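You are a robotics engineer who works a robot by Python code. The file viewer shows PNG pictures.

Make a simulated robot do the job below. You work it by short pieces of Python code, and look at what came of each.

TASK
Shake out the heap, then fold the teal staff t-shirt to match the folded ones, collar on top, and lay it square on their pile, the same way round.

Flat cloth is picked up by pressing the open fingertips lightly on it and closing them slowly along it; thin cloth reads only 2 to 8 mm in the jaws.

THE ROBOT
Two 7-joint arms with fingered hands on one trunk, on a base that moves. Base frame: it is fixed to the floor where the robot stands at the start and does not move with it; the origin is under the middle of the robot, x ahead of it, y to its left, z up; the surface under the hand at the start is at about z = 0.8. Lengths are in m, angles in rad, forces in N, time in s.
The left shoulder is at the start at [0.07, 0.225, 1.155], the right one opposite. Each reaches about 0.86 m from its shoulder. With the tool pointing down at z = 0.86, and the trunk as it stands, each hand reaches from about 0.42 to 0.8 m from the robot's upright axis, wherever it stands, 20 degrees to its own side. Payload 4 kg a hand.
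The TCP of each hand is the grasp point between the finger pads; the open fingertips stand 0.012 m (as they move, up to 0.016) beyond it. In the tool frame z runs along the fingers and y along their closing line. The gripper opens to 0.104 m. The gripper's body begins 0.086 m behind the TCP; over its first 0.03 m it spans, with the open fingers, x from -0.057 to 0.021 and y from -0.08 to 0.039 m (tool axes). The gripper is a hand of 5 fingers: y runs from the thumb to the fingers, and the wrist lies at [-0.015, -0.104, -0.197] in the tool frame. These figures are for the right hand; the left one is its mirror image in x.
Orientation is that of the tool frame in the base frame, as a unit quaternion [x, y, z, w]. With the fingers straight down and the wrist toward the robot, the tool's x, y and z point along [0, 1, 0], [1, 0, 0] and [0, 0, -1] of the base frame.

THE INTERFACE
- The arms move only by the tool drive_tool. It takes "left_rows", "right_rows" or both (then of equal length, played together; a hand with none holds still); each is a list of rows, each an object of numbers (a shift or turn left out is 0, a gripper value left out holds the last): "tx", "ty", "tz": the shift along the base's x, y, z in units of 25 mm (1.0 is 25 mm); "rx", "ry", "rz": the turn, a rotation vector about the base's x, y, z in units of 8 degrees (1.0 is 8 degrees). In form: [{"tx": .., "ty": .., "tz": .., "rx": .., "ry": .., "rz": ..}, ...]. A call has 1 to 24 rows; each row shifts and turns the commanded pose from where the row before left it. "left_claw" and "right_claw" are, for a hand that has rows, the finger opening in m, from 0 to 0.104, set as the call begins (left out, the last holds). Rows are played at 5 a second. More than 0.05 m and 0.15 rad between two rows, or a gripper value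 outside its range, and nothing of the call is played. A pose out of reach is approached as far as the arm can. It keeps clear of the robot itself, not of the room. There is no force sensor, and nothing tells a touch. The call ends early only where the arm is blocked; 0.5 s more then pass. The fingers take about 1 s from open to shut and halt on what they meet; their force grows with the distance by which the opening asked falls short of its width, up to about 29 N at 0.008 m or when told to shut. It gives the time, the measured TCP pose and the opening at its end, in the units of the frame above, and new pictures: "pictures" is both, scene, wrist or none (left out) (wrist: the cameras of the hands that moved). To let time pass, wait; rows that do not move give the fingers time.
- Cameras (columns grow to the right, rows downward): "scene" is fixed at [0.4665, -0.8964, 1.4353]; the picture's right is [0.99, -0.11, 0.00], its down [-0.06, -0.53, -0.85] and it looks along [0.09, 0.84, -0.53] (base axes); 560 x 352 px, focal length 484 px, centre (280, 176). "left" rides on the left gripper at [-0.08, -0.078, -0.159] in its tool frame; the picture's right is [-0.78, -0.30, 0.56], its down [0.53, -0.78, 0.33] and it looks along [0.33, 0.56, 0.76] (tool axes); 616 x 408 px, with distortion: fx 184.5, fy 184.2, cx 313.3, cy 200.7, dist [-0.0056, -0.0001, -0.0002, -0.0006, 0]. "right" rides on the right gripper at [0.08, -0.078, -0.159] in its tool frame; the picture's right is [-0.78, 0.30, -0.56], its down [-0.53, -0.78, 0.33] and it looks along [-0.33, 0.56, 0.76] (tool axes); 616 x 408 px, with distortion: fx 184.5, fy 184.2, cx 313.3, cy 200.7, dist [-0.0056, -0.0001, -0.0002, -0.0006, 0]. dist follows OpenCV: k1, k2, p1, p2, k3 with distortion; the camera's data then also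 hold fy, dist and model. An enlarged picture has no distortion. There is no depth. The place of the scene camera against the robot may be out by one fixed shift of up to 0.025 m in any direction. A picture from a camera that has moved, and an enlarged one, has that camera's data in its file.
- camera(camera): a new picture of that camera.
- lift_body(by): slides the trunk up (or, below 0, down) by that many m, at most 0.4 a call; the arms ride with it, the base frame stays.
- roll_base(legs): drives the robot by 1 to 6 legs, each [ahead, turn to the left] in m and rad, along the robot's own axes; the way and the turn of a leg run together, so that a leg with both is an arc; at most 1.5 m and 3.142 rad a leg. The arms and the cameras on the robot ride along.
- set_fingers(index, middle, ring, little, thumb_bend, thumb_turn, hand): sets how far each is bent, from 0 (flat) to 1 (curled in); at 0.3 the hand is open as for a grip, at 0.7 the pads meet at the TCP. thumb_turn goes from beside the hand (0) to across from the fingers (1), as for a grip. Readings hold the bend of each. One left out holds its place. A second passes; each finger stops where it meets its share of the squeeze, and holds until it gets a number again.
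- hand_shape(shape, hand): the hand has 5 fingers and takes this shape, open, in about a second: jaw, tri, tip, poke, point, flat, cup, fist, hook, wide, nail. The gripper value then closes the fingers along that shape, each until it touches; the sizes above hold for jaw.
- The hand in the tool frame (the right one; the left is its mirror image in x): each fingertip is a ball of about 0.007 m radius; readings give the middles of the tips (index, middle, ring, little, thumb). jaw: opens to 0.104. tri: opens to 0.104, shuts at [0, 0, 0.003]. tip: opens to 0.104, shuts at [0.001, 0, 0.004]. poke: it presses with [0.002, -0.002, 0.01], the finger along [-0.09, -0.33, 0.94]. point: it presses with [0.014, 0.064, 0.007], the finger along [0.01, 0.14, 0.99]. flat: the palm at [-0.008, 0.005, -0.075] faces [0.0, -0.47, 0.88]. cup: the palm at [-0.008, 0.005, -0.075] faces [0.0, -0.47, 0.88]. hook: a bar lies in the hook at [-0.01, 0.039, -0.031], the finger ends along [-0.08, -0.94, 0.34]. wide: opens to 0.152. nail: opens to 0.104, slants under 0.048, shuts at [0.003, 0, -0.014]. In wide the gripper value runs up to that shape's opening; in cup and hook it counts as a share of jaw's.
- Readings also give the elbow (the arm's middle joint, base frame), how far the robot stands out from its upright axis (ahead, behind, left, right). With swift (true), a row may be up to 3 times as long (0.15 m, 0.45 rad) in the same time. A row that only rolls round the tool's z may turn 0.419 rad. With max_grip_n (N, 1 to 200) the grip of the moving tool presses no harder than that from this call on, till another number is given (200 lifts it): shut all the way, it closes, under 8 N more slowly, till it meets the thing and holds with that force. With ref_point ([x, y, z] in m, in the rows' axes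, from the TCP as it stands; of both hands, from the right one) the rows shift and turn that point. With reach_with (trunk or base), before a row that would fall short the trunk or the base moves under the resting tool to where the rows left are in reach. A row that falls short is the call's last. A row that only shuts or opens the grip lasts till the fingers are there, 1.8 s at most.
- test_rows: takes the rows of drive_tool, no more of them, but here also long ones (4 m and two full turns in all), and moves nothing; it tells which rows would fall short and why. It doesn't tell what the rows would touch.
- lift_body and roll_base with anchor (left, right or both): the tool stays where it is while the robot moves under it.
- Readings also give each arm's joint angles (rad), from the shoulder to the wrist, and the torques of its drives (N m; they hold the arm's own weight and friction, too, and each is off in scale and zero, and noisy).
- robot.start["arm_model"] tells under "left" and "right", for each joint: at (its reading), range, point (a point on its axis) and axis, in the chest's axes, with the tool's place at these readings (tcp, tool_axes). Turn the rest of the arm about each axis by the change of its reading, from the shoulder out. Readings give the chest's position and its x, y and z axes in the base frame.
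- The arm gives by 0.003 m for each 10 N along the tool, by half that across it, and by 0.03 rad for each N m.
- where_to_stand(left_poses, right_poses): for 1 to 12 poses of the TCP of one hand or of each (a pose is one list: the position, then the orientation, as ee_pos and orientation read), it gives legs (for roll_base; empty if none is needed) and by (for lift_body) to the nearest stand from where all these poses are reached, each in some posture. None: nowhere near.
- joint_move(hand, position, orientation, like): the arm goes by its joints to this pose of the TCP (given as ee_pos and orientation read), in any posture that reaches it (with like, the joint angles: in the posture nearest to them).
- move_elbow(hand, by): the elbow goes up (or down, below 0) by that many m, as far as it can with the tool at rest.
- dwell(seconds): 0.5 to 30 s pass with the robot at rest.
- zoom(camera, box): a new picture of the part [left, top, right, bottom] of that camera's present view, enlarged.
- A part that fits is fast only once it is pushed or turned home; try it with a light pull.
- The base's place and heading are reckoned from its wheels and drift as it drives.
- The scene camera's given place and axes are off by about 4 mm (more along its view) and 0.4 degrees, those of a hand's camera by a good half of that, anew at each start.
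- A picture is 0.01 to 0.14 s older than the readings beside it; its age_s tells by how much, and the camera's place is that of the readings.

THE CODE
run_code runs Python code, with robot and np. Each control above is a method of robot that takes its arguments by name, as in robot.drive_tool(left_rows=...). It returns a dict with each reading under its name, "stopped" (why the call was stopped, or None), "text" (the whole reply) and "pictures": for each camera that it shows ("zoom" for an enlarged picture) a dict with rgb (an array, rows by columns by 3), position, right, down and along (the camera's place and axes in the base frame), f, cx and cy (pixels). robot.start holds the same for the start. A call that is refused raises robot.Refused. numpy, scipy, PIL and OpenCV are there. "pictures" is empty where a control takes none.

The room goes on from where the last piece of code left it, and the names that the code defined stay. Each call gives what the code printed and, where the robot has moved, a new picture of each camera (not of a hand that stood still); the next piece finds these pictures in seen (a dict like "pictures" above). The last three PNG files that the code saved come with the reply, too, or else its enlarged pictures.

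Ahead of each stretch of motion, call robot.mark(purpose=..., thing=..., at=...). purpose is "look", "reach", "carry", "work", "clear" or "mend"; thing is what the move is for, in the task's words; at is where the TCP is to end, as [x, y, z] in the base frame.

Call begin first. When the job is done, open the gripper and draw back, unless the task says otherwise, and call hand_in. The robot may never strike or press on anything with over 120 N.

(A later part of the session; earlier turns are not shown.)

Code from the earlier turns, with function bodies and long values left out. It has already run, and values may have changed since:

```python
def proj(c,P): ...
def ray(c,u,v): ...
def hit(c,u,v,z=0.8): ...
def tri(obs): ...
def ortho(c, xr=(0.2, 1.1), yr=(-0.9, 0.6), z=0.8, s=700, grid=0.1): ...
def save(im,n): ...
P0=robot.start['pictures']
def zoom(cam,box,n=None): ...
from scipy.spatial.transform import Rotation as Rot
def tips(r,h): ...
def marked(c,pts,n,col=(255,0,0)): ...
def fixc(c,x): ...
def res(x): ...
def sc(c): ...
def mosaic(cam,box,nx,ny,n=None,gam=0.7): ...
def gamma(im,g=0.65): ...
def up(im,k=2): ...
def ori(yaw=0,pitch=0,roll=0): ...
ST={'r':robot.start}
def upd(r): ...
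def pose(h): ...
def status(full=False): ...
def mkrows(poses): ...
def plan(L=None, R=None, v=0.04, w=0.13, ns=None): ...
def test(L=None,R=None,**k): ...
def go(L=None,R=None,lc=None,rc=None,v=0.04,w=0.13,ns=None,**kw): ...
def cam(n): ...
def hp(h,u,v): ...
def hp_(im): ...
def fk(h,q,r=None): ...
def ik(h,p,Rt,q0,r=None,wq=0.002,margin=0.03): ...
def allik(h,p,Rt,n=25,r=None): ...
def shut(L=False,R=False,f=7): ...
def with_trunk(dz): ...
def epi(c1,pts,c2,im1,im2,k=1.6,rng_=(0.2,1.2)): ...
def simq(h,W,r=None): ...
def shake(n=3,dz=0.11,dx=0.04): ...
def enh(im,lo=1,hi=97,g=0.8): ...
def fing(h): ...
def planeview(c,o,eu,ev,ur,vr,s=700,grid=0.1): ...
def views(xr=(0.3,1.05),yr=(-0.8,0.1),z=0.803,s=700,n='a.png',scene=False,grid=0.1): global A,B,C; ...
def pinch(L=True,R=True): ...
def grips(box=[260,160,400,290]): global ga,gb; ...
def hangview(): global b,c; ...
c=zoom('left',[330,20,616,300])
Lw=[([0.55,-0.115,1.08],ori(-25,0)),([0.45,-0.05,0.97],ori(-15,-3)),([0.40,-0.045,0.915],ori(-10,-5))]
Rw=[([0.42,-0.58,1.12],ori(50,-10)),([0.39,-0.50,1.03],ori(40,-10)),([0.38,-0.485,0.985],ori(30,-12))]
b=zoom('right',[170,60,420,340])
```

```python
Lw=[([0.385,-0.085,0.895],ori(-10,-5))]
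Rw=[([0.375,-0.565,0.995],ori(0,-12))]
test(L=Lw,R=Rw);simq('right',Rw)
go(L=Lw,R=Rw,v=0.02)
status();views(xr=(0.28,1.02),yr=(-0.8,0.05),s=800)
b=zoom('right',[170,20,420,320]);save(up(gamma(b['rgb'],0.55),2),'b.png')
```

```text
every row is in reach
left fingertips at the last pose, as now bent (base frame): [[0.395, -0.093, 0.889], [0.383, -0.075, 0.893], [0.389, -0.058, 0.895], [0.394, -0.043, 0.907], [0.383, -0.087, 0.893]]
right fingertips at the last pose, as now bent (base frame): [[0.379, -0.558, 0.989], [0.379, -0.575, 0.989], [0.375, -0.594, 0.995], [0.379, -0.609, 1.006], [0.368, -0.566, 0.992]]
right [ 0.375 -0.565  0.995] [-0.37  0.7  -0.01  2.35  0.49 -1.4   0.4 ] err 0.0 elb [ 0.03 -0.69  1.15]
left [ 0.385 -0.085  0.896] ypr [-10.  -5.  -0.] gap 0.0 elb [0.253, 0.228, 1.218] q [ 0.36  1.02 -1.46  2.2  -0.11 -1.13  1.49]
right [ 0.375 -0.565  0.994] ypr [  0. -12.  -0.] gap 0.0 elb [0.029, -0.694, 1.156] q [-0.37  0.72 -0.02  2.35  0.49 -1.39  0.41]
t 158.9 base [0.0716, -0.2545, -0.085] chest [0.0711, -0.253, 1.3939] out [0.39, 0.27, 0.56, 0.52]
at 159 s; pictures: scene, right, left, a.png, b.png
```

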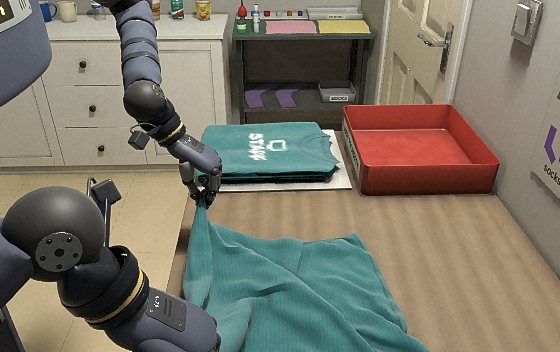

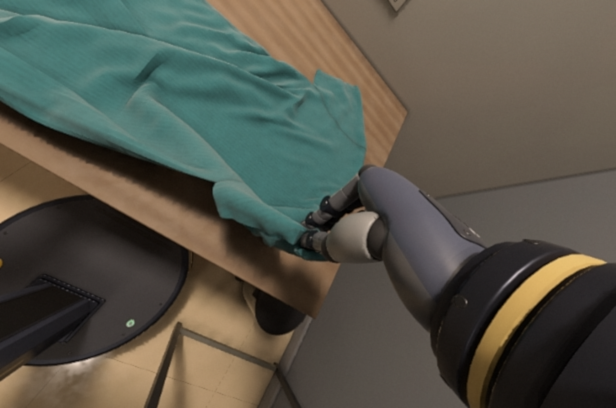

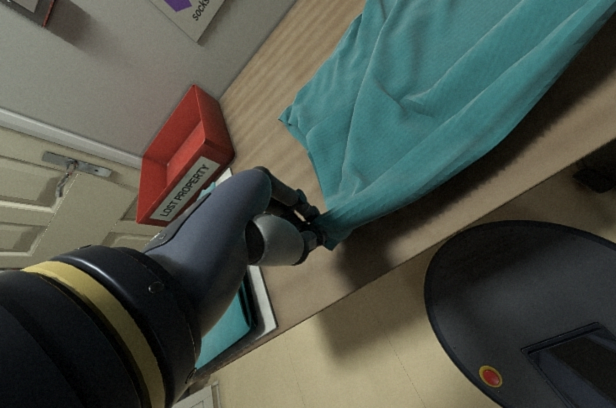

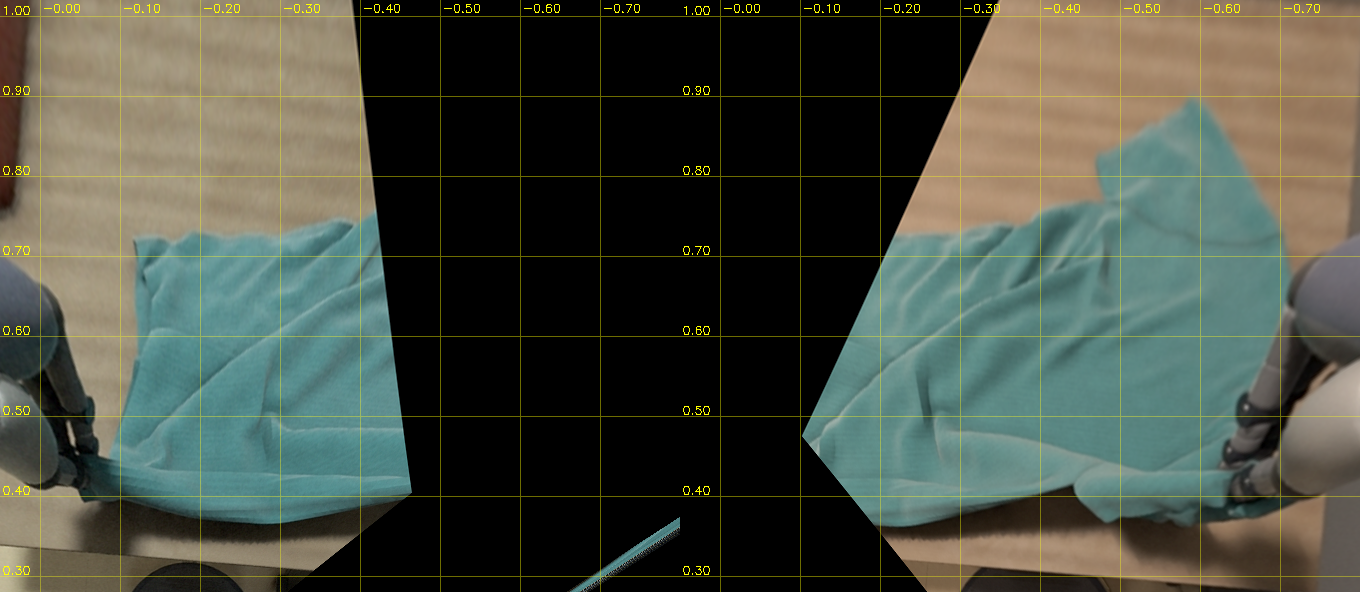

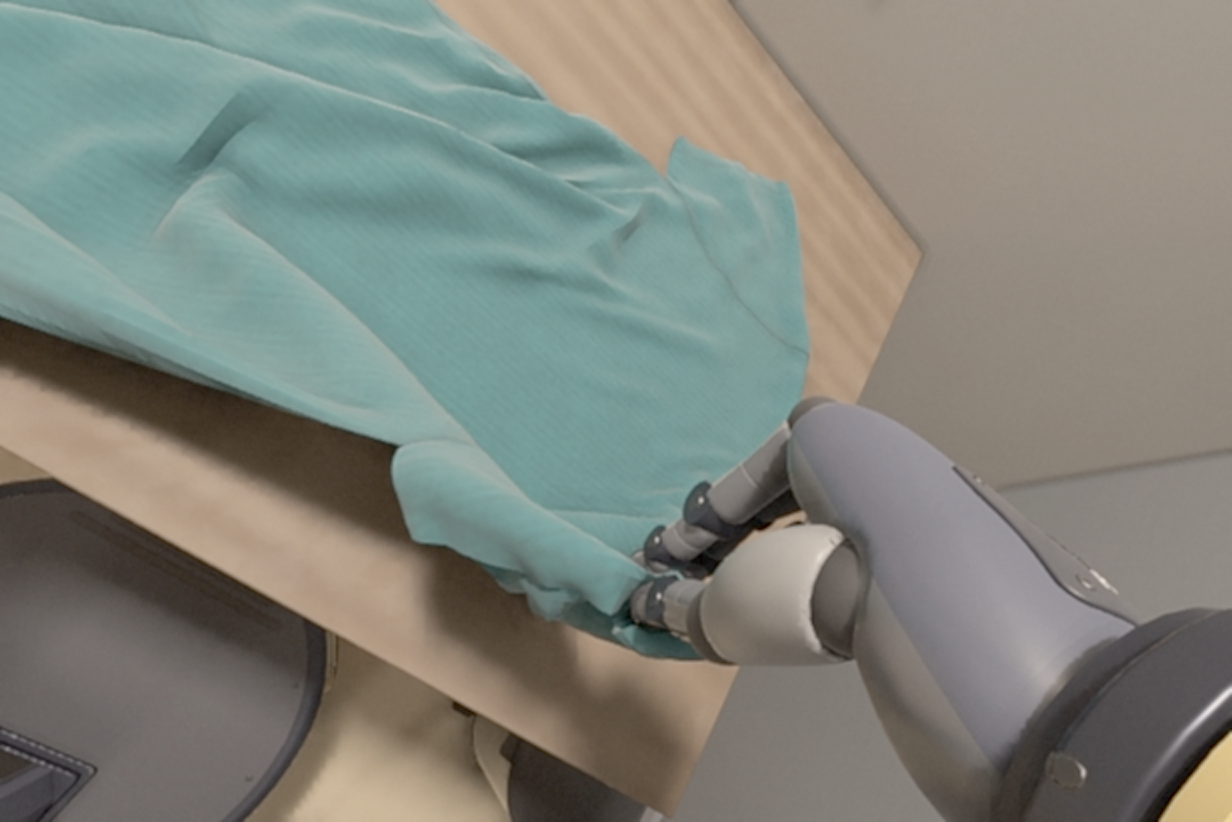

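```python
def handcam(h,p,R):
    s=1 if h=='right' else -1
    c=dict(P0[h]);R1=Rot.from_quat(robot.start[h+'_orientation']);p1=np.array(robot.start[h+'_ee_pos'])
    T=R*R1.inv();c['position']=np.array(p)+T.apply(P0[h]['position']-p1)
    for k in('right','down','along'):c[k]=T.apply(P0[h][k])
    return c
c7=handcam('right',[-0.07,-0.468,1.17],ori(-65))
for z in(0,0.1,0.2): print(z,hit(c7,100,184,z).round(2),hit(c7,188,166,z).round(2),hit(c7,203,188,z).round(2))
print('table edge',hit(c7,100,152,0.8).round(2))
def with_base(dx=0,dz=0,dh=0):
    r=dict(ST['r']);h=r['robot x, y, heading'][2]
    r['chest position']=list(np.array(r['chest position'])+[dx*np.cos(h),dx*np.sin(h),dz])
    r['chest axes']=(Rot.from_euler('z',dh).as_matrix()@np.array(r['chest axes']).T).T.tolist();return r
qn_r=np.array([0.9,0.5,-0.6,0.9,1.0,-0.8,0]);qn_l=np.array([0.9,0.3,-0.9,1.0,0.4,-0.8,0.5])
for dx,dz in((0.06,-0.25),(0.08,-0.2),(0.1,-0.18)):
    rr=with_base(dx,dz)
    for yw in (15,30):
        q,e=ik('right',np.array([0.868,-0.578,0.8125]),ori(yw,0),qn_r,rr);print(dx,dz,yw,q.round(2),round(e,4))
    q,e=ik('right',np.array([0.96,-0.52,0.92]),ori(15,25),qn_r,rr);print(' drag',q.round(2),round(e,4))
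simq('right',[([0.33,-0.555,0.92],ori(0,-28))])
```

```text
0 [ 0.62 -0.36  0.  ] [ 0.56 -0.77  0.  ] [ 0.38 -0.76  0.  ]
0.1 [ 0.57 -0.36  0.1 ] [ 0.51 -0.74  0.1 ] [ 0.35 -0.73  0.1 ]
0.2 [ 0.52 -0.36  0.2 ] [ 0.47 -0.71  0.2 ] [ 0.32 -0.7   0.2 ]
table edge [ 0.3 -0.4  0.8]
0.06 -0.25 15 [ 1.12  0.34 -0.73  0.64  0.96 -0.96 -0.3 ] 0.0
0.06 -0.25 30 [ 1.23  0.25 -0.6   0.32  1.11 -1.01 -0.83] 0.0002
 drag [ 1.2   0.23 -0.64  0.58  1.03 -0.62 -0.39] 0.0001
0.08 -0.2 15 [ 1.01  0.37 -0.74  0.71  0.96 -0.89 -0.27] 0.0
0.08 -0.2 30 [ 1.09  0.3  -0.63  0.47  1.13 -0.96 -0.79] 0.0001
 drag [ 1.08  0.28 -0.67  0.7   1.   -0.56 -0.33] 0.0
0.1 -0.18 15 [ 0.93  0.42 -0.75  0.84  0.94 -0.88 -0.21] 0.0
0.1 -0.18 30 [ 0.98  0.36 -0.66  0.65  1.13 -0.95 -0.7 ] 0.0
 drag [ 0.99  0.33 -0.69  0.85  0.93 -0.55 -0.23] 0.0
right [ 0.33  -0.555  0.92 ] [-0.32  0.67 -0.18  2.16  0.49 -1.49  0.39] err 0.0 elb [ 0.04 -0.68  1.14]
at 159 s; pictures: none, as the robot has not moved
```

```python
robot.mark(purpose='work',thing='teal staff t-shirt: lay the near side out',at=[0.315,-0.55,0.89])
Lw=[([0.335,-0.08,0.845],ori(-10,-15))];Rw=[([0.315,-0.55,0.89],ori(0,-30))]
test(L=Lw,R=Rw);simq('right',Rw)
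go(L=Lw,R=Rw,v=0.03)
robot.mark(purpose='clear',thing='teal staff t-shirt',at=[0.36,-0.56,1.0])
go(L=[(None,None),([0.36,-0.08,0.96],ori(-10,-10))],R=[(None,None),([0.36,-0.56,1.0],ori(0,-20))],lc=0.07,rc=0.07,ns=[3,0],v=0.04)
robot.mark(purpose='reach',thing='teal staff t-shirt: far sleeve and hem corner',at=[0.868,-0.578,0.8125])
go(L=[([0.58,-0.11,1.16],ori(-15,0))],R=[([0.62,-0.58,1.18],ori(20,0))],v=0.048)
status();views(xr=(0.2,1.02),yr=(-0.8,0.05),s=750)
```

```text
every row is in reach
left fingertips at the last pose, as now bent (base frame): [[0.344, -0.088, 0.837], [0.333, -0.07, 0.842], [0.339, -0.052, 0.845], [0.346, -0.038, 0.856], [0.333, -0.082, 0.843]]
right fingertips at the last pose, as now bent (base frame): [[0.317, -0.542, 0.884], [0.317, -0.559, 0.884], [0.315, -0.578, 0.891], [0.323, -0.593, 0.9], [0.308, -0.55, 0.89]]
right [ 0.315 -0.55   0.89 ] [-0.34  0.64 -0.22  2.09  0.45 -1.44  0.38] err 0.0 elb [ 0.03 -0.67  1.14]
left [ 0.58  -0.11   1.159] ypr [-15.  -0.  -0.] gap 0.0704 elb [0.361, 0.21, 1.3] q [ 1.03  0.97 -1.08  2.2   0.83 -1.39  0.95]
right [ 0.619 -0.579  1.179] ypr [20. -0.  0.] gap 0.0711 elb [0.283, -0.692, 1.196] q [ 0.66  0.64 -0.23  1.78  0.89 -1.59 -0.03]
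t 166.4 base [0.0716, -0.2545, -0.085] chest [0.0708, -0.2532, 1.3949] out [0.65, 0.27, 0.56, 0.49]
at 166 s; pictures: scene, right, left, a.png
```

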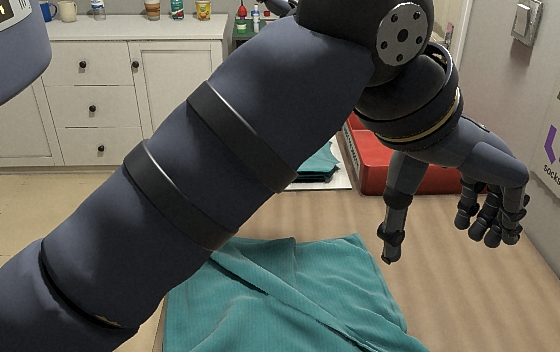

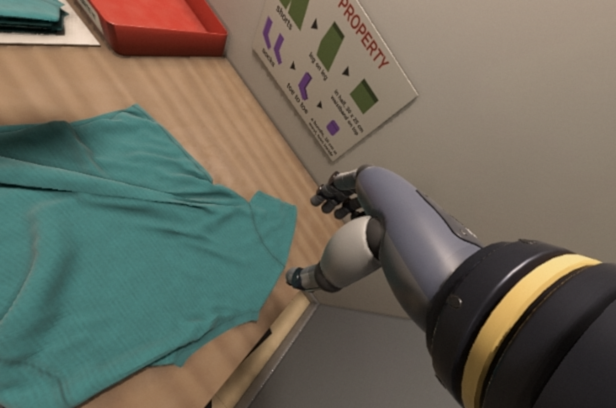

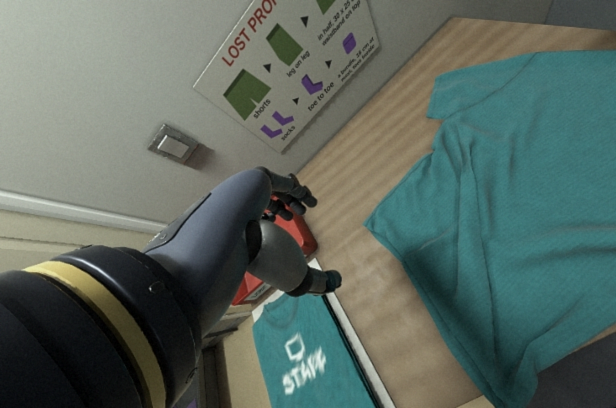

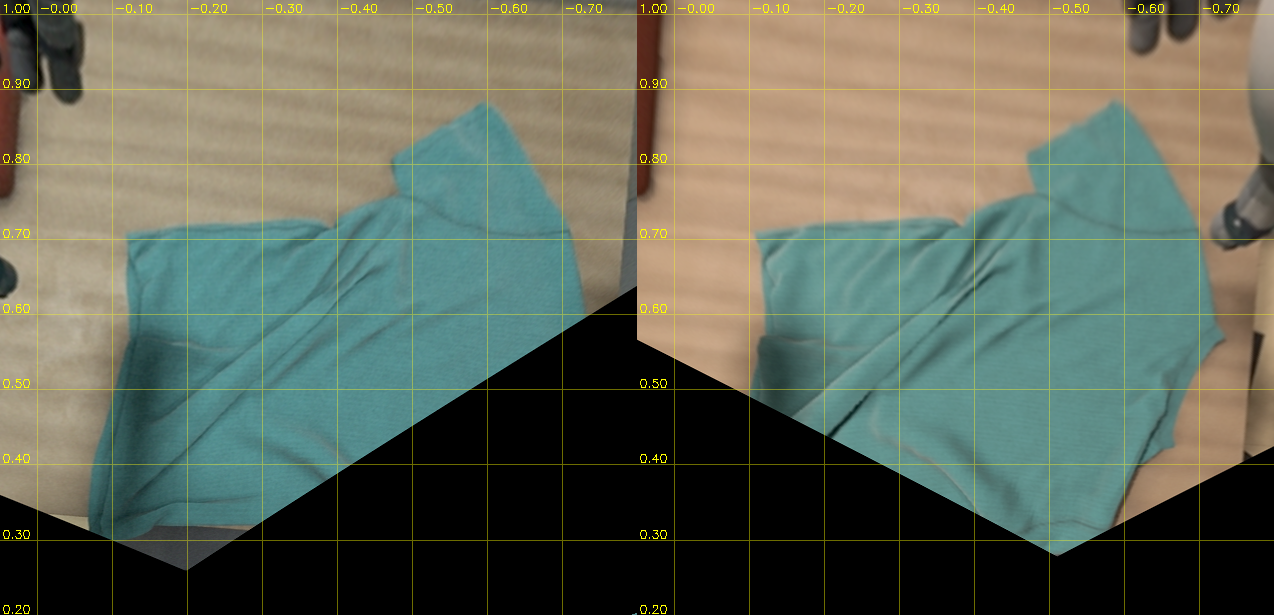

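```python
upd(robot.roll_base(legs=[[0.08,0]]))
upd(robot.lift_body(by=-0.2))
status()
a=zoom('left',[290,140,470,300]);b=zoom('right',[200,130,380,290])
save(np.hstack([gamma(ortho(a,(0.56,0.80),(-0.3,-0.06),0.804,2300,0.05),0.6),gamma(ortho(b,(0.68,0.92),(-0.70,-0.44),0.804,2300,0.05),0.6)]),'a.png')
save(up(gamma(a['rgb'],0.5),1.6),'b.png')
```

```text
left [ 0.658 -0.117  0.96 ] ypr [-15.  -0.  -0.] gap 0.0704 elb [0.438, 0.203, 1.099] q [ 1.02  0.97 -1.07  2.2   0.83 -1.39  0.95]
right [ 0.698 -0.586  0.98 ] ypr [20. -0.  0.] gap 0.0711 elb [0.361, -0.699, 0.997] q [ 0.67  0.64 -0.23  1.78  0.89 -1.59 -0.03]
t 171.1 base [0.15, -0.2583, -0.088] chest [0.1483, -0.2603, 1.1953] out [0.65, 0.27, 0.56, 0.5]
at 171 s; pictures: scene, right, left, a.png, b.png
```

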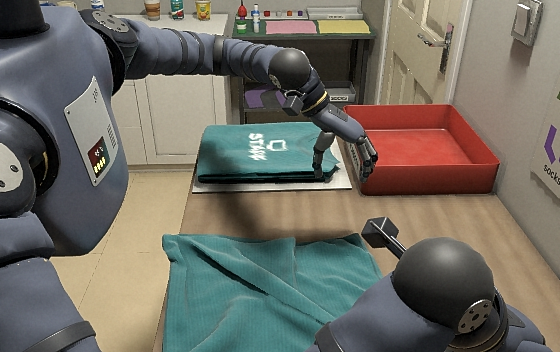

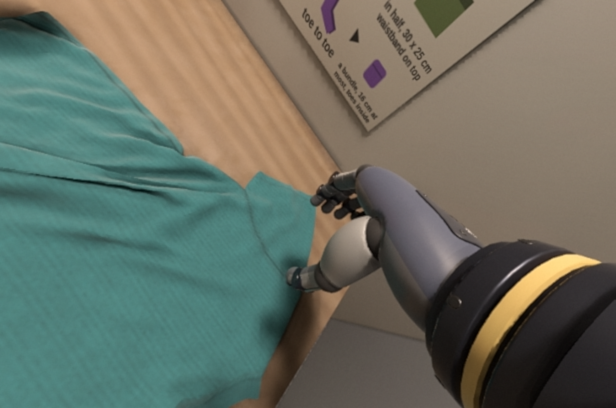

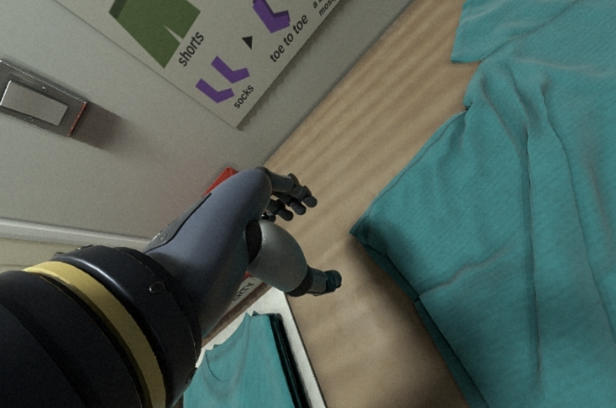

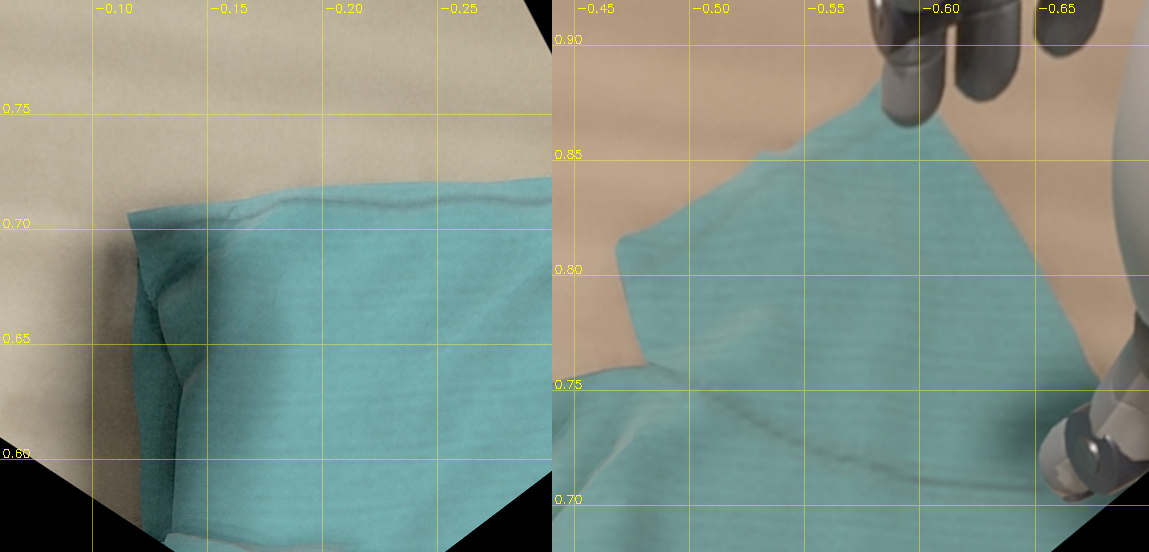

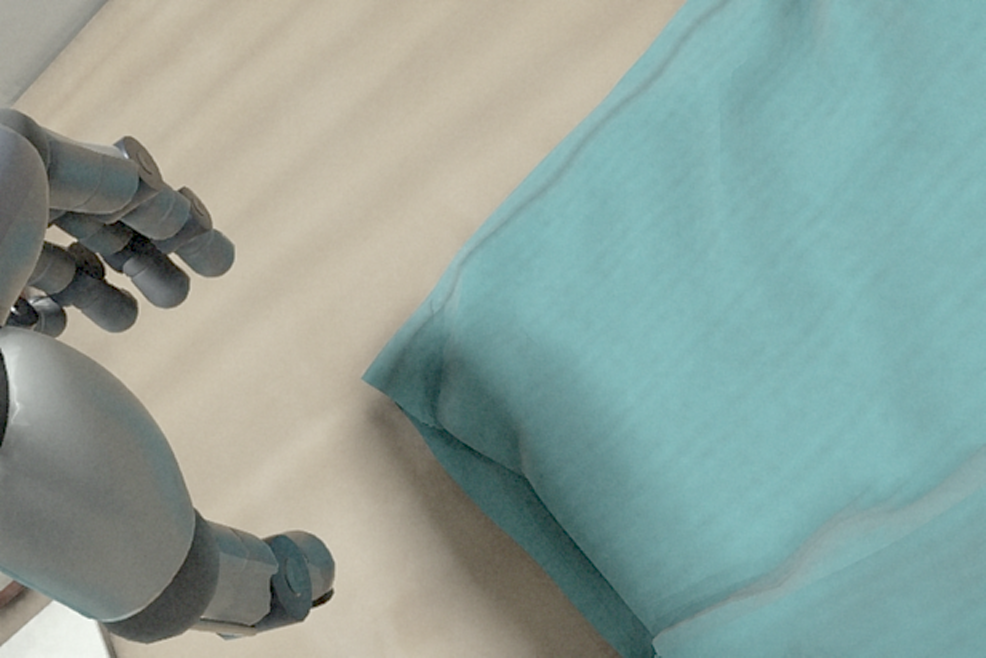

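```python
Lw=[([0.693,-0.151,0.85],ori(-5,0)),([0.693,-0.151,0.8125],None)]
Rw=[([0.857,-0.579,0.86],ori(28,0)),([0.857,-0.579,0.8125],None)]
test(L=Lw,R=Rw)
go(L=Lw,R=Rw,v=[0.04,0.016]);status()
pinch();grips()
```

```text
every row is in reach
left fingertips at the last pose, as now bent (base frame): [[0.735, -0.161, 0.809], [0.736, -0.144, 0.809], [0.738, -0.128, 0.813], [0.741, -0.112, 0.826], [0.65, -0.148, 0.81]]
right fingertips at the last pose, as now bent (base frame): [[0.891, -0.554, 0.807], [0.899, -0.569, 0.807], [0.907, -0.584, 0.811], [0.915, -0.596, 0.824], [0.819, -0.6, 0.809]]
left [ 0.693 -0.151  0.813] ypr [-5. -0. -0.] gap 0.07 elb [0.449, 0.148, 1.026] q [ 0.82  0.74 -1.22  1.89  0.43 -1.26  1.16]
right [ 0.857 -0.579  0.813] ypr [28. -0. -0.] gap 0.0708 elb [0.466, -0.6, 1.035] q [ 0.99  0.28 -0.4   0.62  0.88 -1.03 -0.71]
t 173.2 base [0.1501, -0.2583, -0.088] chest [0.1484, -0.2602, 1.1955] out [0.81, 0.27, 0.51, 0.38]
gaps 0.0321 0.0315 t 174.9
left gap 0.0 [0.71, 0.71, 0.71, 0.71, 0.67, 1.0] [[-0.006, 0.0031, 0.0039], [0.0111, 0.0022, 0.0046], [0.028, 0.0017, 0.0014], [0.0436, 0.0029, -0.0122], [0.0011, -0.0154, 0.004]] pos [0.6925, -0.1514, 0.8146]
right gap 0.0011 [0.71, 0.71, 0.72, 0.44, 0.64, 1.0] [[0.0056, -0.0003, 0.003], [-0.011, -0.0005, 0.0044], [-0.0278, 0.0002, 0.0004], [-0.0429, 0.0425, -0.0132], [-0.0005, -0.0186, 0.0038]] pos [0.8563, -0.5792, 0.8138]
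at 177 s; pictures: scene, right, left, g.png
```

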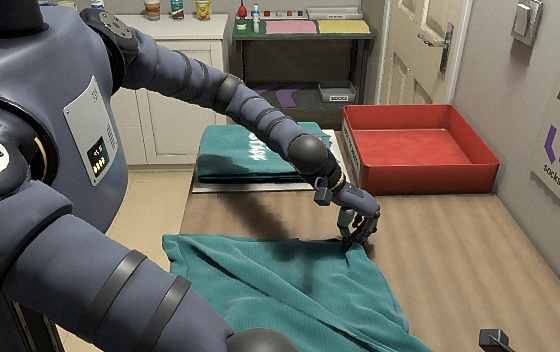

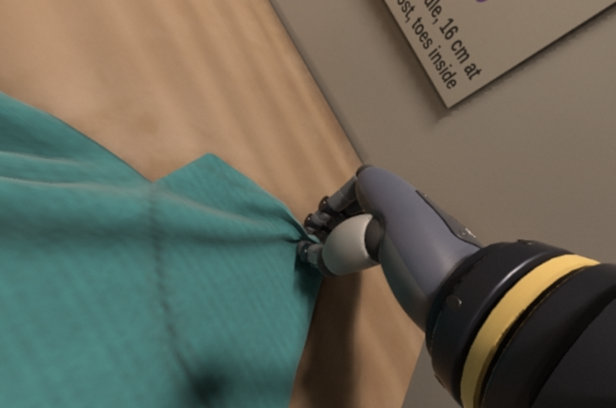

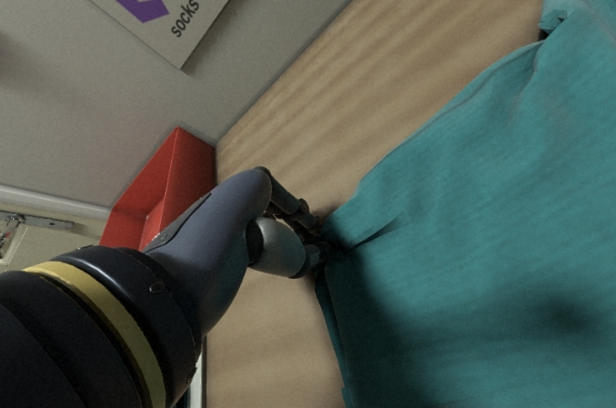

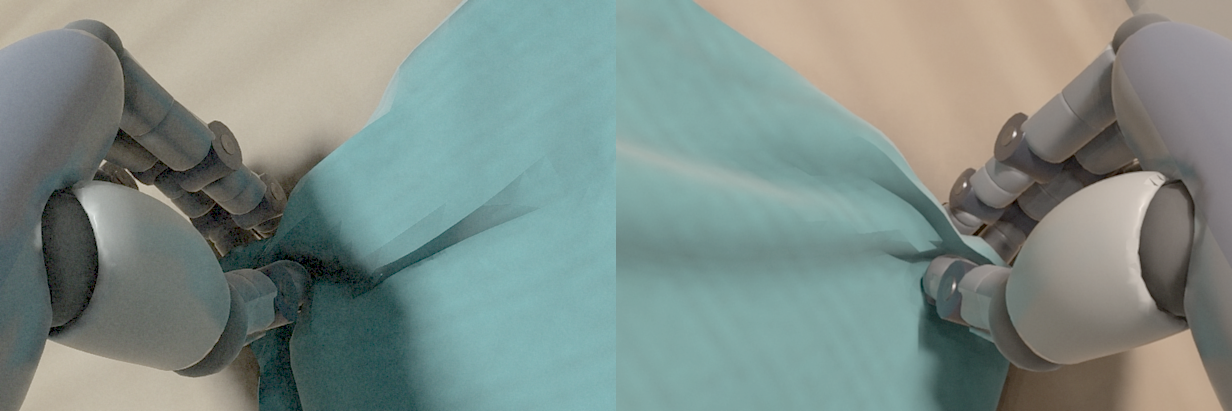

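```python
robot.mark(purpose='work',thing='teal staff t-shirt: pull it flat',at=[0.96,-0.535,0.86])
Lw=[(None,None),([0.70,-0.14,0.835],None),([0.765,-0.085,0.84],ori(-5,0)),([0.855,-0.078,0.84],ori(-5,8))]
Rw=[(None,None),([0.86,-0.575,0.84],None),([0.89,-0.537,0.85],ori(25,8)),([0.96,-0.535,0.86],ori(22,22))]
test(L=Lw,R=Rw)
go(L=Lw,R=Rw,lc=0,rc=0,max_grip_n=200,ns=[2,0,0,0],v=0.02)
status();fing('left');fing('right');views(xr=(0.2,1.02),yr=(-0.8,0.05),s=550,scene=True)
```

```text
right hand would fall short: row 8 (row 8: the arm is stretched; short by 0.018 m and 0.07 rad; the last pose is in reach with the trunk moved by -0.05 m; with reach_with the robot looks for a place from which the rows are in reach)
left fingertips at the last pose, as now bent (base frame): [[0.858, -0.085, 0.835], [0.858, -0.068, 0.833], [0.858, -0.051, 0.837], [0.86, -0.035, 0.85], [0.842, -0.077, 0.832]]
right fingertips at the last pose, as now bent (base frame): [[0.96, -0.529, 0.854], [0.966, -0.546, 0.854], [0.971, -0.561, 0.858], [1.009, -0.562, 0.886], [0.949, -0.54, 0.849]]
left off by [-0.0172 -0.0011 -0.0026]
right off by [-0.017   0.0003 -0.0049]
left [ 0.838 -0.079  0.837] ypr [-5.  6.  0.] gap 0.0 elb [0.473, 0.141, 1.05] q [ 0.96  0.72 -1.15  1.45  0.58 -0.94  0.84]
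right [ 0.943 -0.535  0.855] ypr [23. 19.  0.] gap 0.0 elb [0.511, -0.552, 1.106] q [ 1.24  0.11 -0.23  0.08  1.16 -0.63 -1.14]
t 179.8 base [0.15, -0.2583, -0.088] chest [0.1486, -0.2603, 1.1939] out [0.87, 0.27, 0.51, 0.36]
left gap 0.0 [0.7, 0.71, 0.71, 0.72, 0.68, 1.0] [[-0.0063, 0.0026, 0.004], [0.0111, 0.0018, 0.0056], [0.0279, 0.0004, 0.0011], [0.0428, 0.0019, -0.0119], [0.0004, -0.0119, 0.0025]] pos [0.8378, -0.0791, 0.8374]
right gap 0.0 [0.7, 0.71, 0.72, 0.48, 0.67, 1.0] [[0.0059, 0.0027, 0.0046], [-0.0133, -0.0003, 0.0042], [-0.0278, 0.0002, 0.0004], [-0.0415, 0.0377, -0.0123], [0.0001, -0.0107, 0.0032]] pos [0.943, -0.5347, 0.8551]
at 182 s; pictures: scene, right, left, a.png
```

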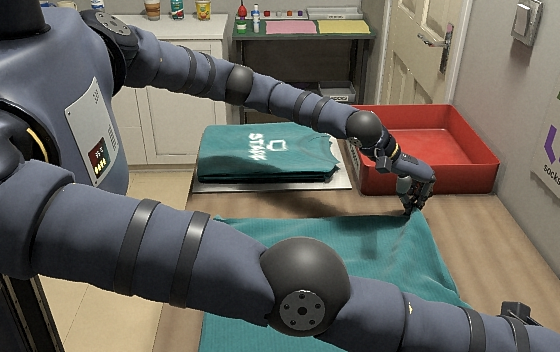

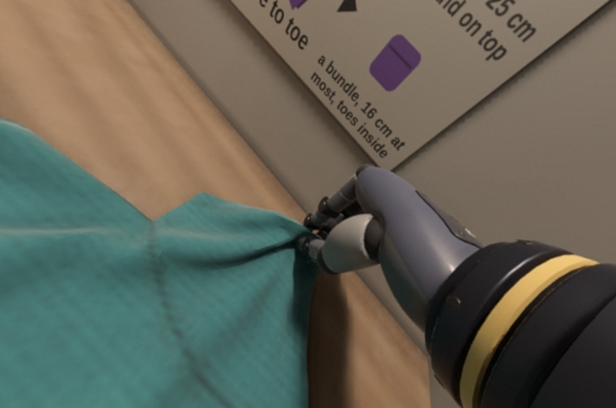

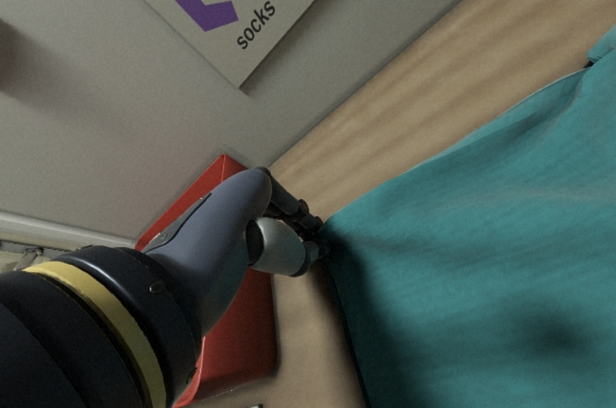

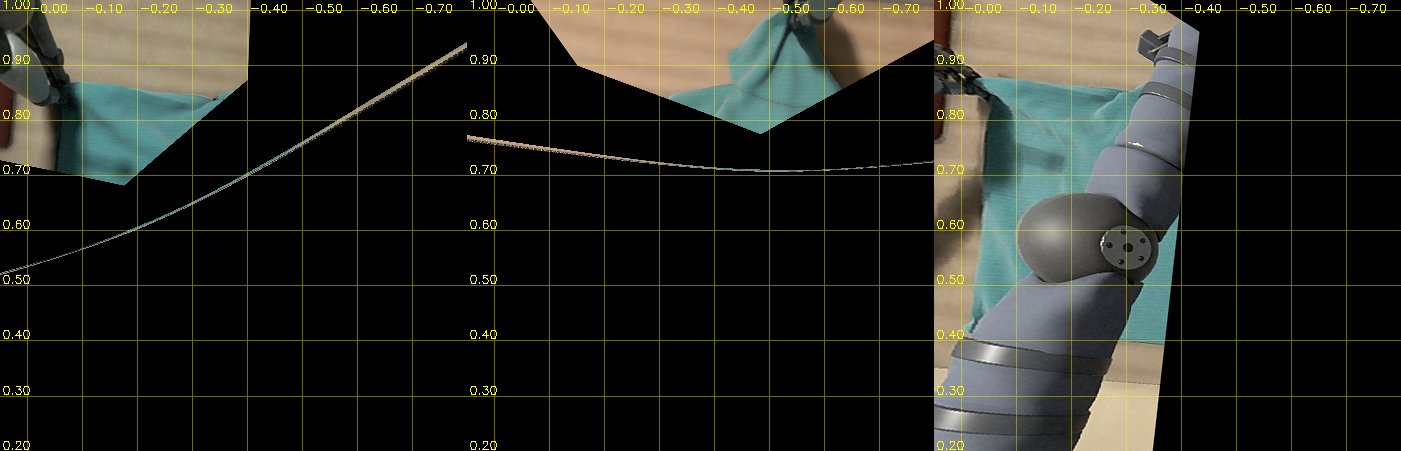

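```python
def ok(L=None,R=None,**k):
    rows=plan(L,R,**k)
    if len(next(iter(rows.values())))>24: rows=plan(L,R,v=0.15,w=0.4)
    t=robot.test_rows(**rows)['text']
    good='every row is in reach' in t
    if not good: print(t)
    return good
def tgo(L=None,R=None,**k):
    assert ok(L,R),'not in reach'
    return go(L,R,**k)
tgo(L=[([0.87,-0.078,0.845],ori(-5,12))],R=[([0.968,-0.533,0.878],ori(15,36))],v=0.015,w=0.08)
status()
a=sc(zoom('scene',[150,190,480,352]));save(up(gamma(a['rgb'],0.7),2),'a.png')
```

```text
left [ 0.87  -0.078  0.845] ypr [-5. 12.  0.] gap 0.0 elb [0.478, 0.131, 1.047] q [ 0.96  0.68 -1.13  1.37  0.5  -0.83  0.86]
right [ 0.968 -0.533  0.878] ypr [15. 36. -0.] gap 0.0 elb [0.475, -0.557, 1.027] q [ 0.97  0.14 -0.18  0.51  1.26 -0.43 -1.12]
t 183.8 base [0.15, -0.2583, -0.088] chest [0.1487, -0.2603, 1.1949] out [0.89, 0.27, 0.5, 0.34]
at 185 s; pictures: scene, right, left, a.png
```

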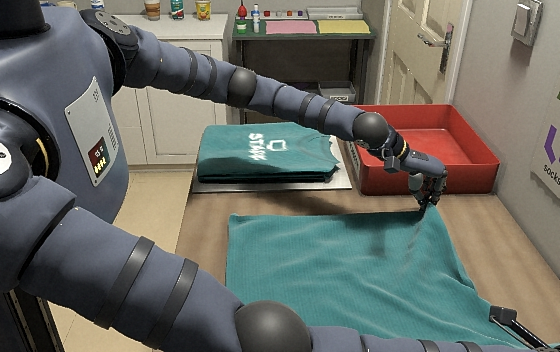

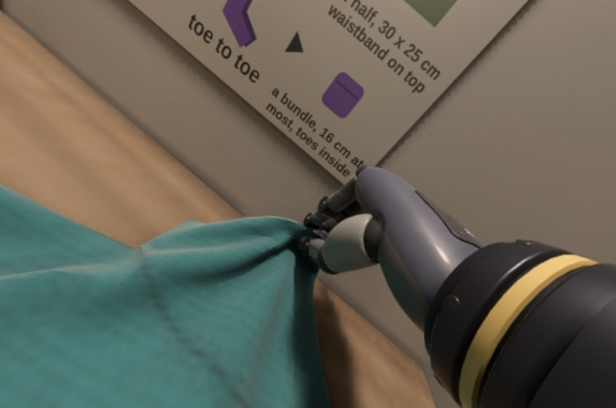

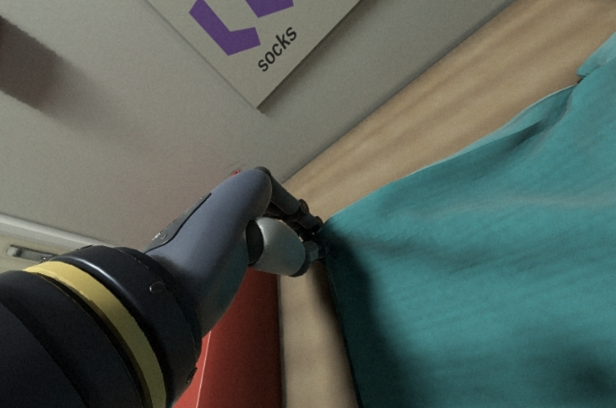

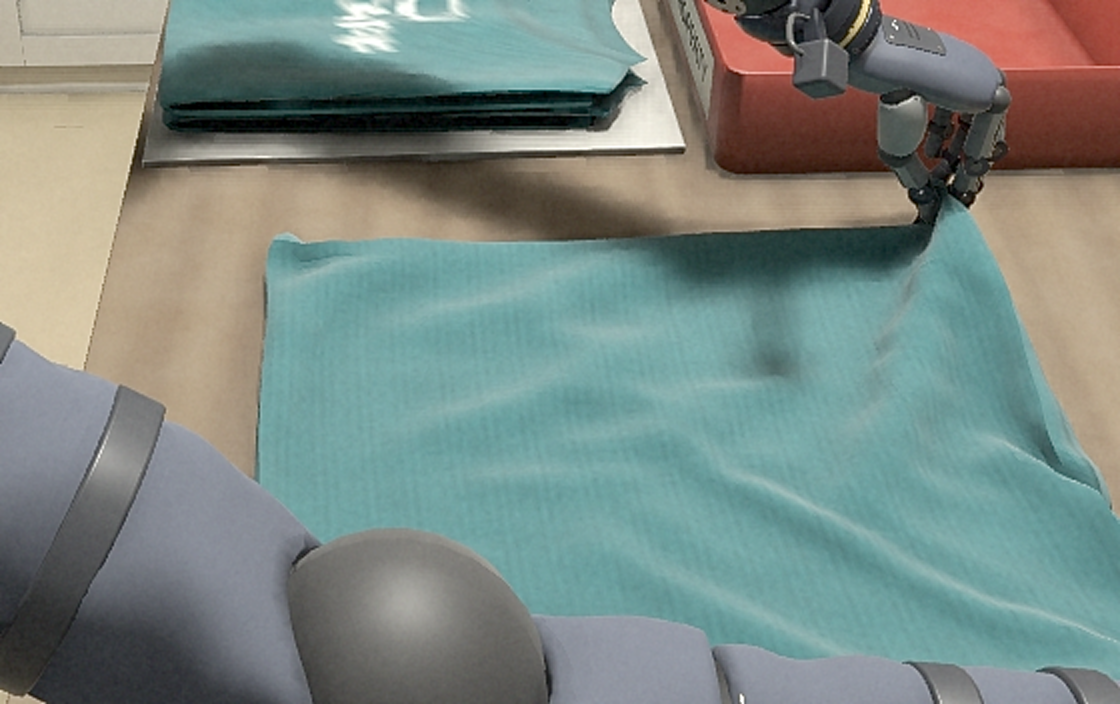

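```python
print(hit(a,268/2,255/2,0.803),hit(a,257/2,478/2,0.803),hit(a,1105/2,505/2,0.805),hit(a,930/2,225/2,0.81))
print('board corner scene',hit(a,684/2,149/2,0.81))
Lw=[([0.85,-0.078,0.865],ori(-5,18)),([0.805,-0.078,0.872],ori(-3,25)),([0.77,-0.078,0.845],ori(0,32))]
Rw=[([0.88,-0.533,0.92],ori(5,33)),([0.73,-0.533,0.91],ori(-12,32)),([0.64,-0.533,0.855],ori(-22,32))]
for dz in (0,0.1):
    simq('right',Rw,with_trunk(dz));simq('left',Lw[-1:],with_trunk(dz))
```

```text
[ 0.44864532 -0.02344524  0.803     ] [ 0.43843655 -0.22586682  0.803     ] [ 0.88572255 -0.29814021  0.805     ] [ 0.88262479 -0.04835989  0.81      ]
board corner scene [0.74343863 0.0598179  0.81      ]
right [ 0.88  -0.533  0.92 ] [ 0.59  0.06  0.02  1.37  0.33 -0.76 -0.29] err 0.0 elb [ 0.39 -0.53  0.93]
right [ 0.73  -0.533  0.91 ] [ 0.15 -0.2   0.1   1.99 -0.15 -0.91 -0.09] err 0.0 elb [ 0.27 -0.43  0.88]
right [ 0.64  -0.533  0.855] [-0.18 -0.37  0.1   2.14 -0.37 -0.68  0.01] err 0.0 elb [ 0.17 -0.37  0.89]
left [ 0.77  -0.078  0.845] [ 0.52  0.83 -1.    1.86 -0.31 -0.96  1.42] err 0.0 elb [0.39 0.18 1.  ]
right [ 0.88  -0.533  0.92 ] [ 0.56 -0.14  0.34  1.13  0.48 -0.58 -0.83] err 0.0 elb [ 0.39 -0.47  1.03]
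right [ 0.73  -0.533  0.91 ] [ 0.09 -0.37  0.3   1.77  0.02 -0.58 -0.43] err 0.0 elb [ 0.26 -0.38  0.99]
right [ 0.64  -0.533  0.855] [-0.21 -0.37  0.19  1.85 -0.37 -0.36  0.06] err 0.0 elb [ 0.16 -0.37  0.99]
left [ 0.77  -0.078  0.845] [ 0.33  0.65 -0.87  1.58 -0.59 -0.75  1.51] err 0.0 elb [0.35 0.14 1.04]
at 185 s; pictures: none, as the robot has not moved
```

```python
robot.mark(purpose='work',thing='teal staff t-shirt: fold the far side in',at=[0.62,-0.533,0.84])
tgo(L=Lw[:1],R=Rw[:1],v=0.025)
upd(robot.lift_body(by=0.11,anchor='both'))
status()
tgo(L=Lw[1:],R=Rw[1:],v=0.025)
status();views(xr=(0.5,1.02),yr=(-0.8,0.05),s=550,scene=True,grid=0.05)
```

```text
left [ 0.85  -0.079  0.865] ypr [-5. 18. -0.] gap 0.0 elb [0.448, 0.123, 1.109] q [ 0.75  0.64 -1.12  1.3   0.11 -0.64  1.13]
right [ 0.88  -0.534  0.92 ] ypr [ 5. 33.  0.] gap 0.0 elb [0.376, -0.57, 1.036] q [ 0.54  0.21 -0.24  1.11  0.44 -0.39 -0.15]
t 190.6 base [0.15, -0.2583, -0.088] chest [0.1489, -0.2602, 1.303] out [0.8, 0.27, 0.49, 0.35]
left [ 0.77  -0.077  0.845] ypr [ 0. 32. -0.] gap 0.0 elb [0.36, 0.137, 1.055] q [ 0.36  0.66 -0.93  1.55 -0.62 -0.75  1.58]
right [ 0.639 -0.533  0.856] ypr [-22.  32.  -0.] gap 0.0 elb [0.147, -0.516, 0.979] q [-0.21  0.1  -0.21  1.82 -0.83 -0.65  0.98]
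t 194.2 base [0.15, -0.2583, -0.088] chest [0.1487, -0.2602, 1.3046] out [0.63, 0.27, 0.5, 0.31]
at 194 s; pictures: scene, right, left, a.png
```

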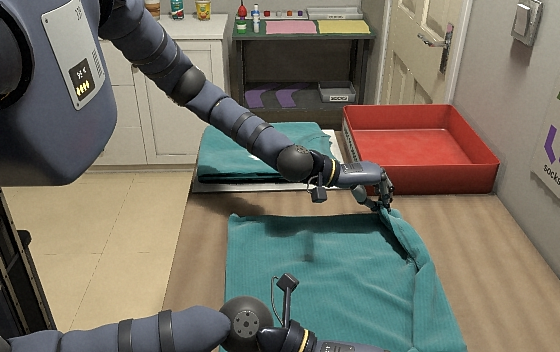

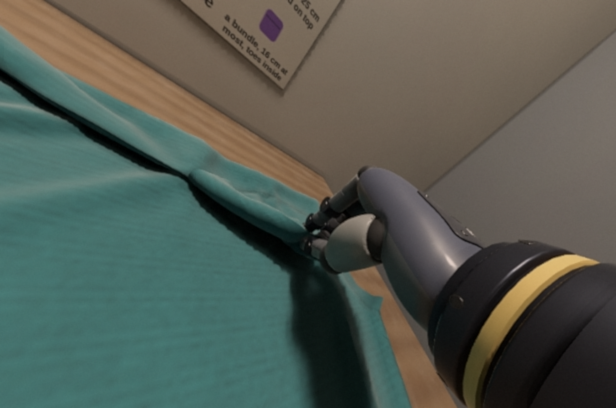

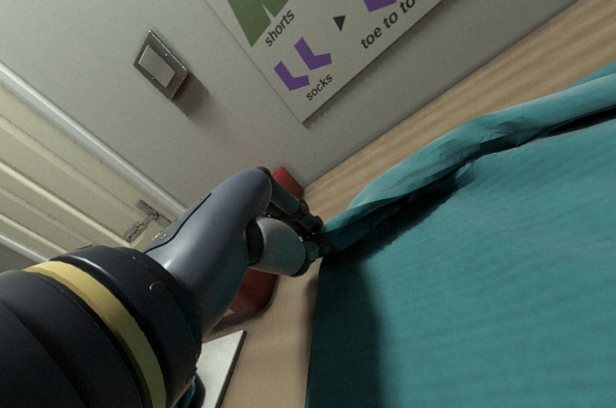

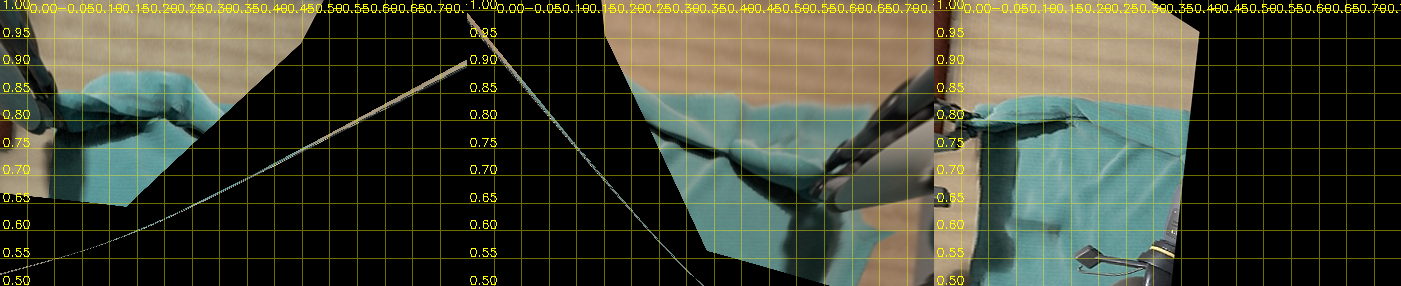

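```python
a=sc(zoom('scene',[340,180,480,352]));save(up(gamma(a['rgb'],0.7),2),'a.png')
b=zoom('right',[100,80,420,408]);save(up(gamma(b['rgb'],0.6),2),'b.png')
save(np.hstack([gamma(ortho(x,(0.5,0.92),(-0.75,0.0),0.808,900,0.1),0.7) for x in (a,b)]),'c.png')
```

```text
at 194 s; pictures: a.png, b.png, c.png
```

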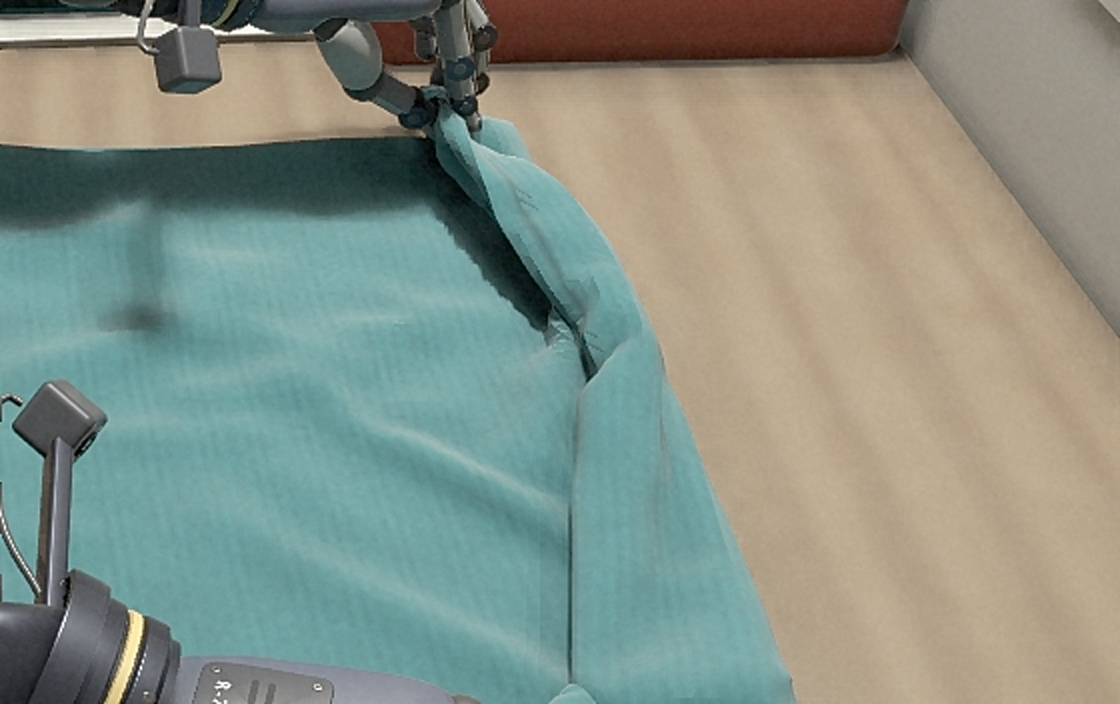

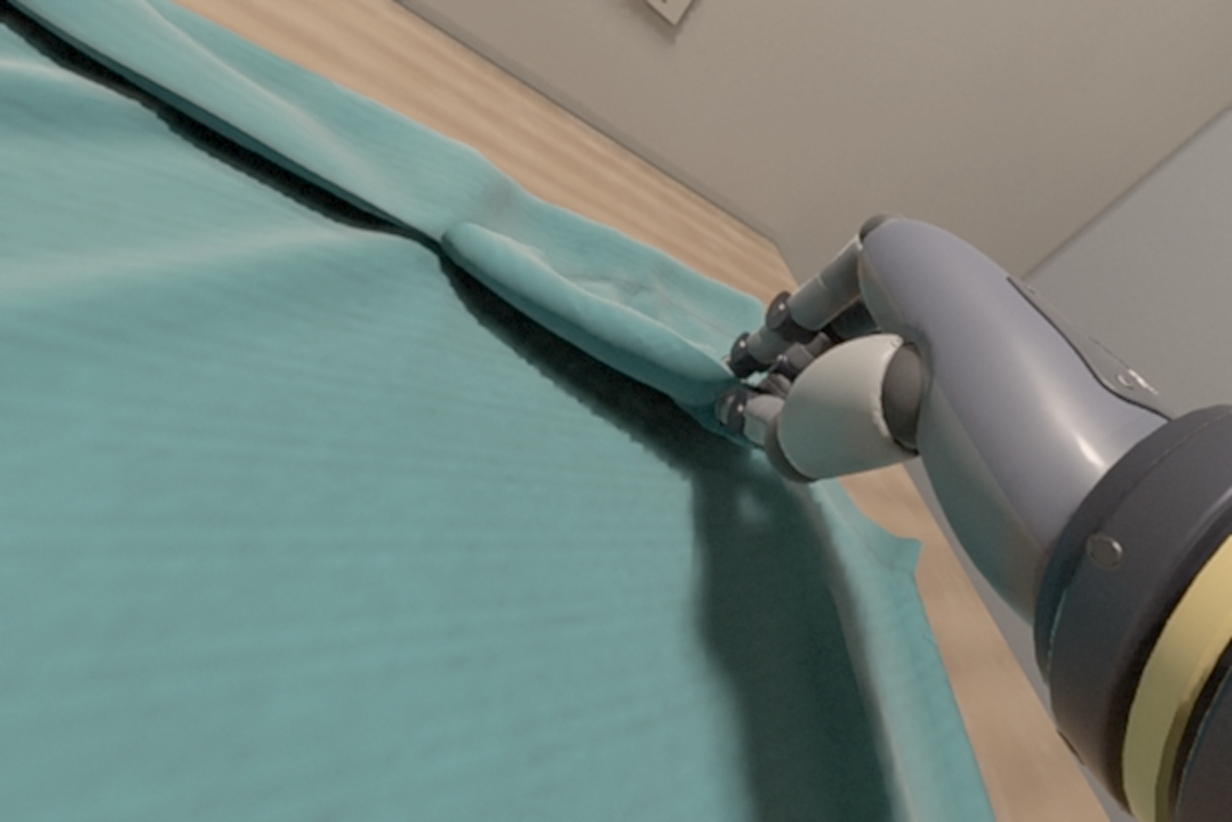

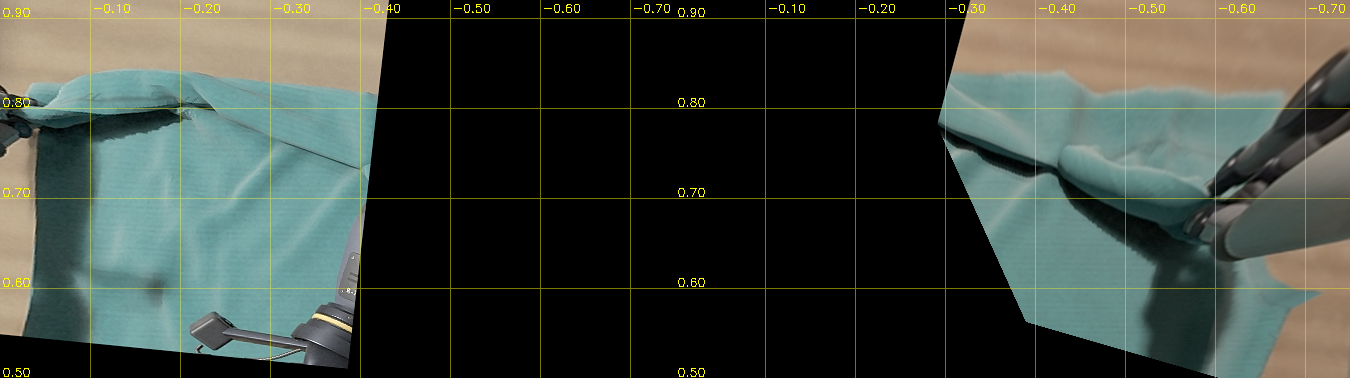

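```python
tgo(L=[([0.755,-0.058,0.865],None),([0.728,-0.055,0.84],None)],R=[([0.635,-0.545,0.862],None),([0.618,-0.545,0.84],ori(-25,32))],v=0.015)
a=sc(zoom('scene',[320,180,480,352]));save(up(gamma(a['rgb'],0.7),2),'a.png')
b=zoom('right',[40,40,420,408]);c=zoom('left',[290,60,616,408])
save(np.hstack([gamma(ortho(x,(0.5,0.92),(-0.75,0.0),0.81,650,0.1),0.7) for x in (a,c,b)]),'c.png')
for uv in [(500,130),(560,250),(660,450),(740,650)]: print(hit(a,uv[0]/2,uv[1]/2,0.808))
```

```text
[ 0.79684323 -0.03934123  0.808     ]
[ 0.79635941 -0.14288065  0.808     ]
[ 0.79570694 -0.28251205  0.808     ]
[ 0.78734778 -0.39150585  0.808     ]
at 196 s; pictures: scene, right, left, a.png, c.png
```

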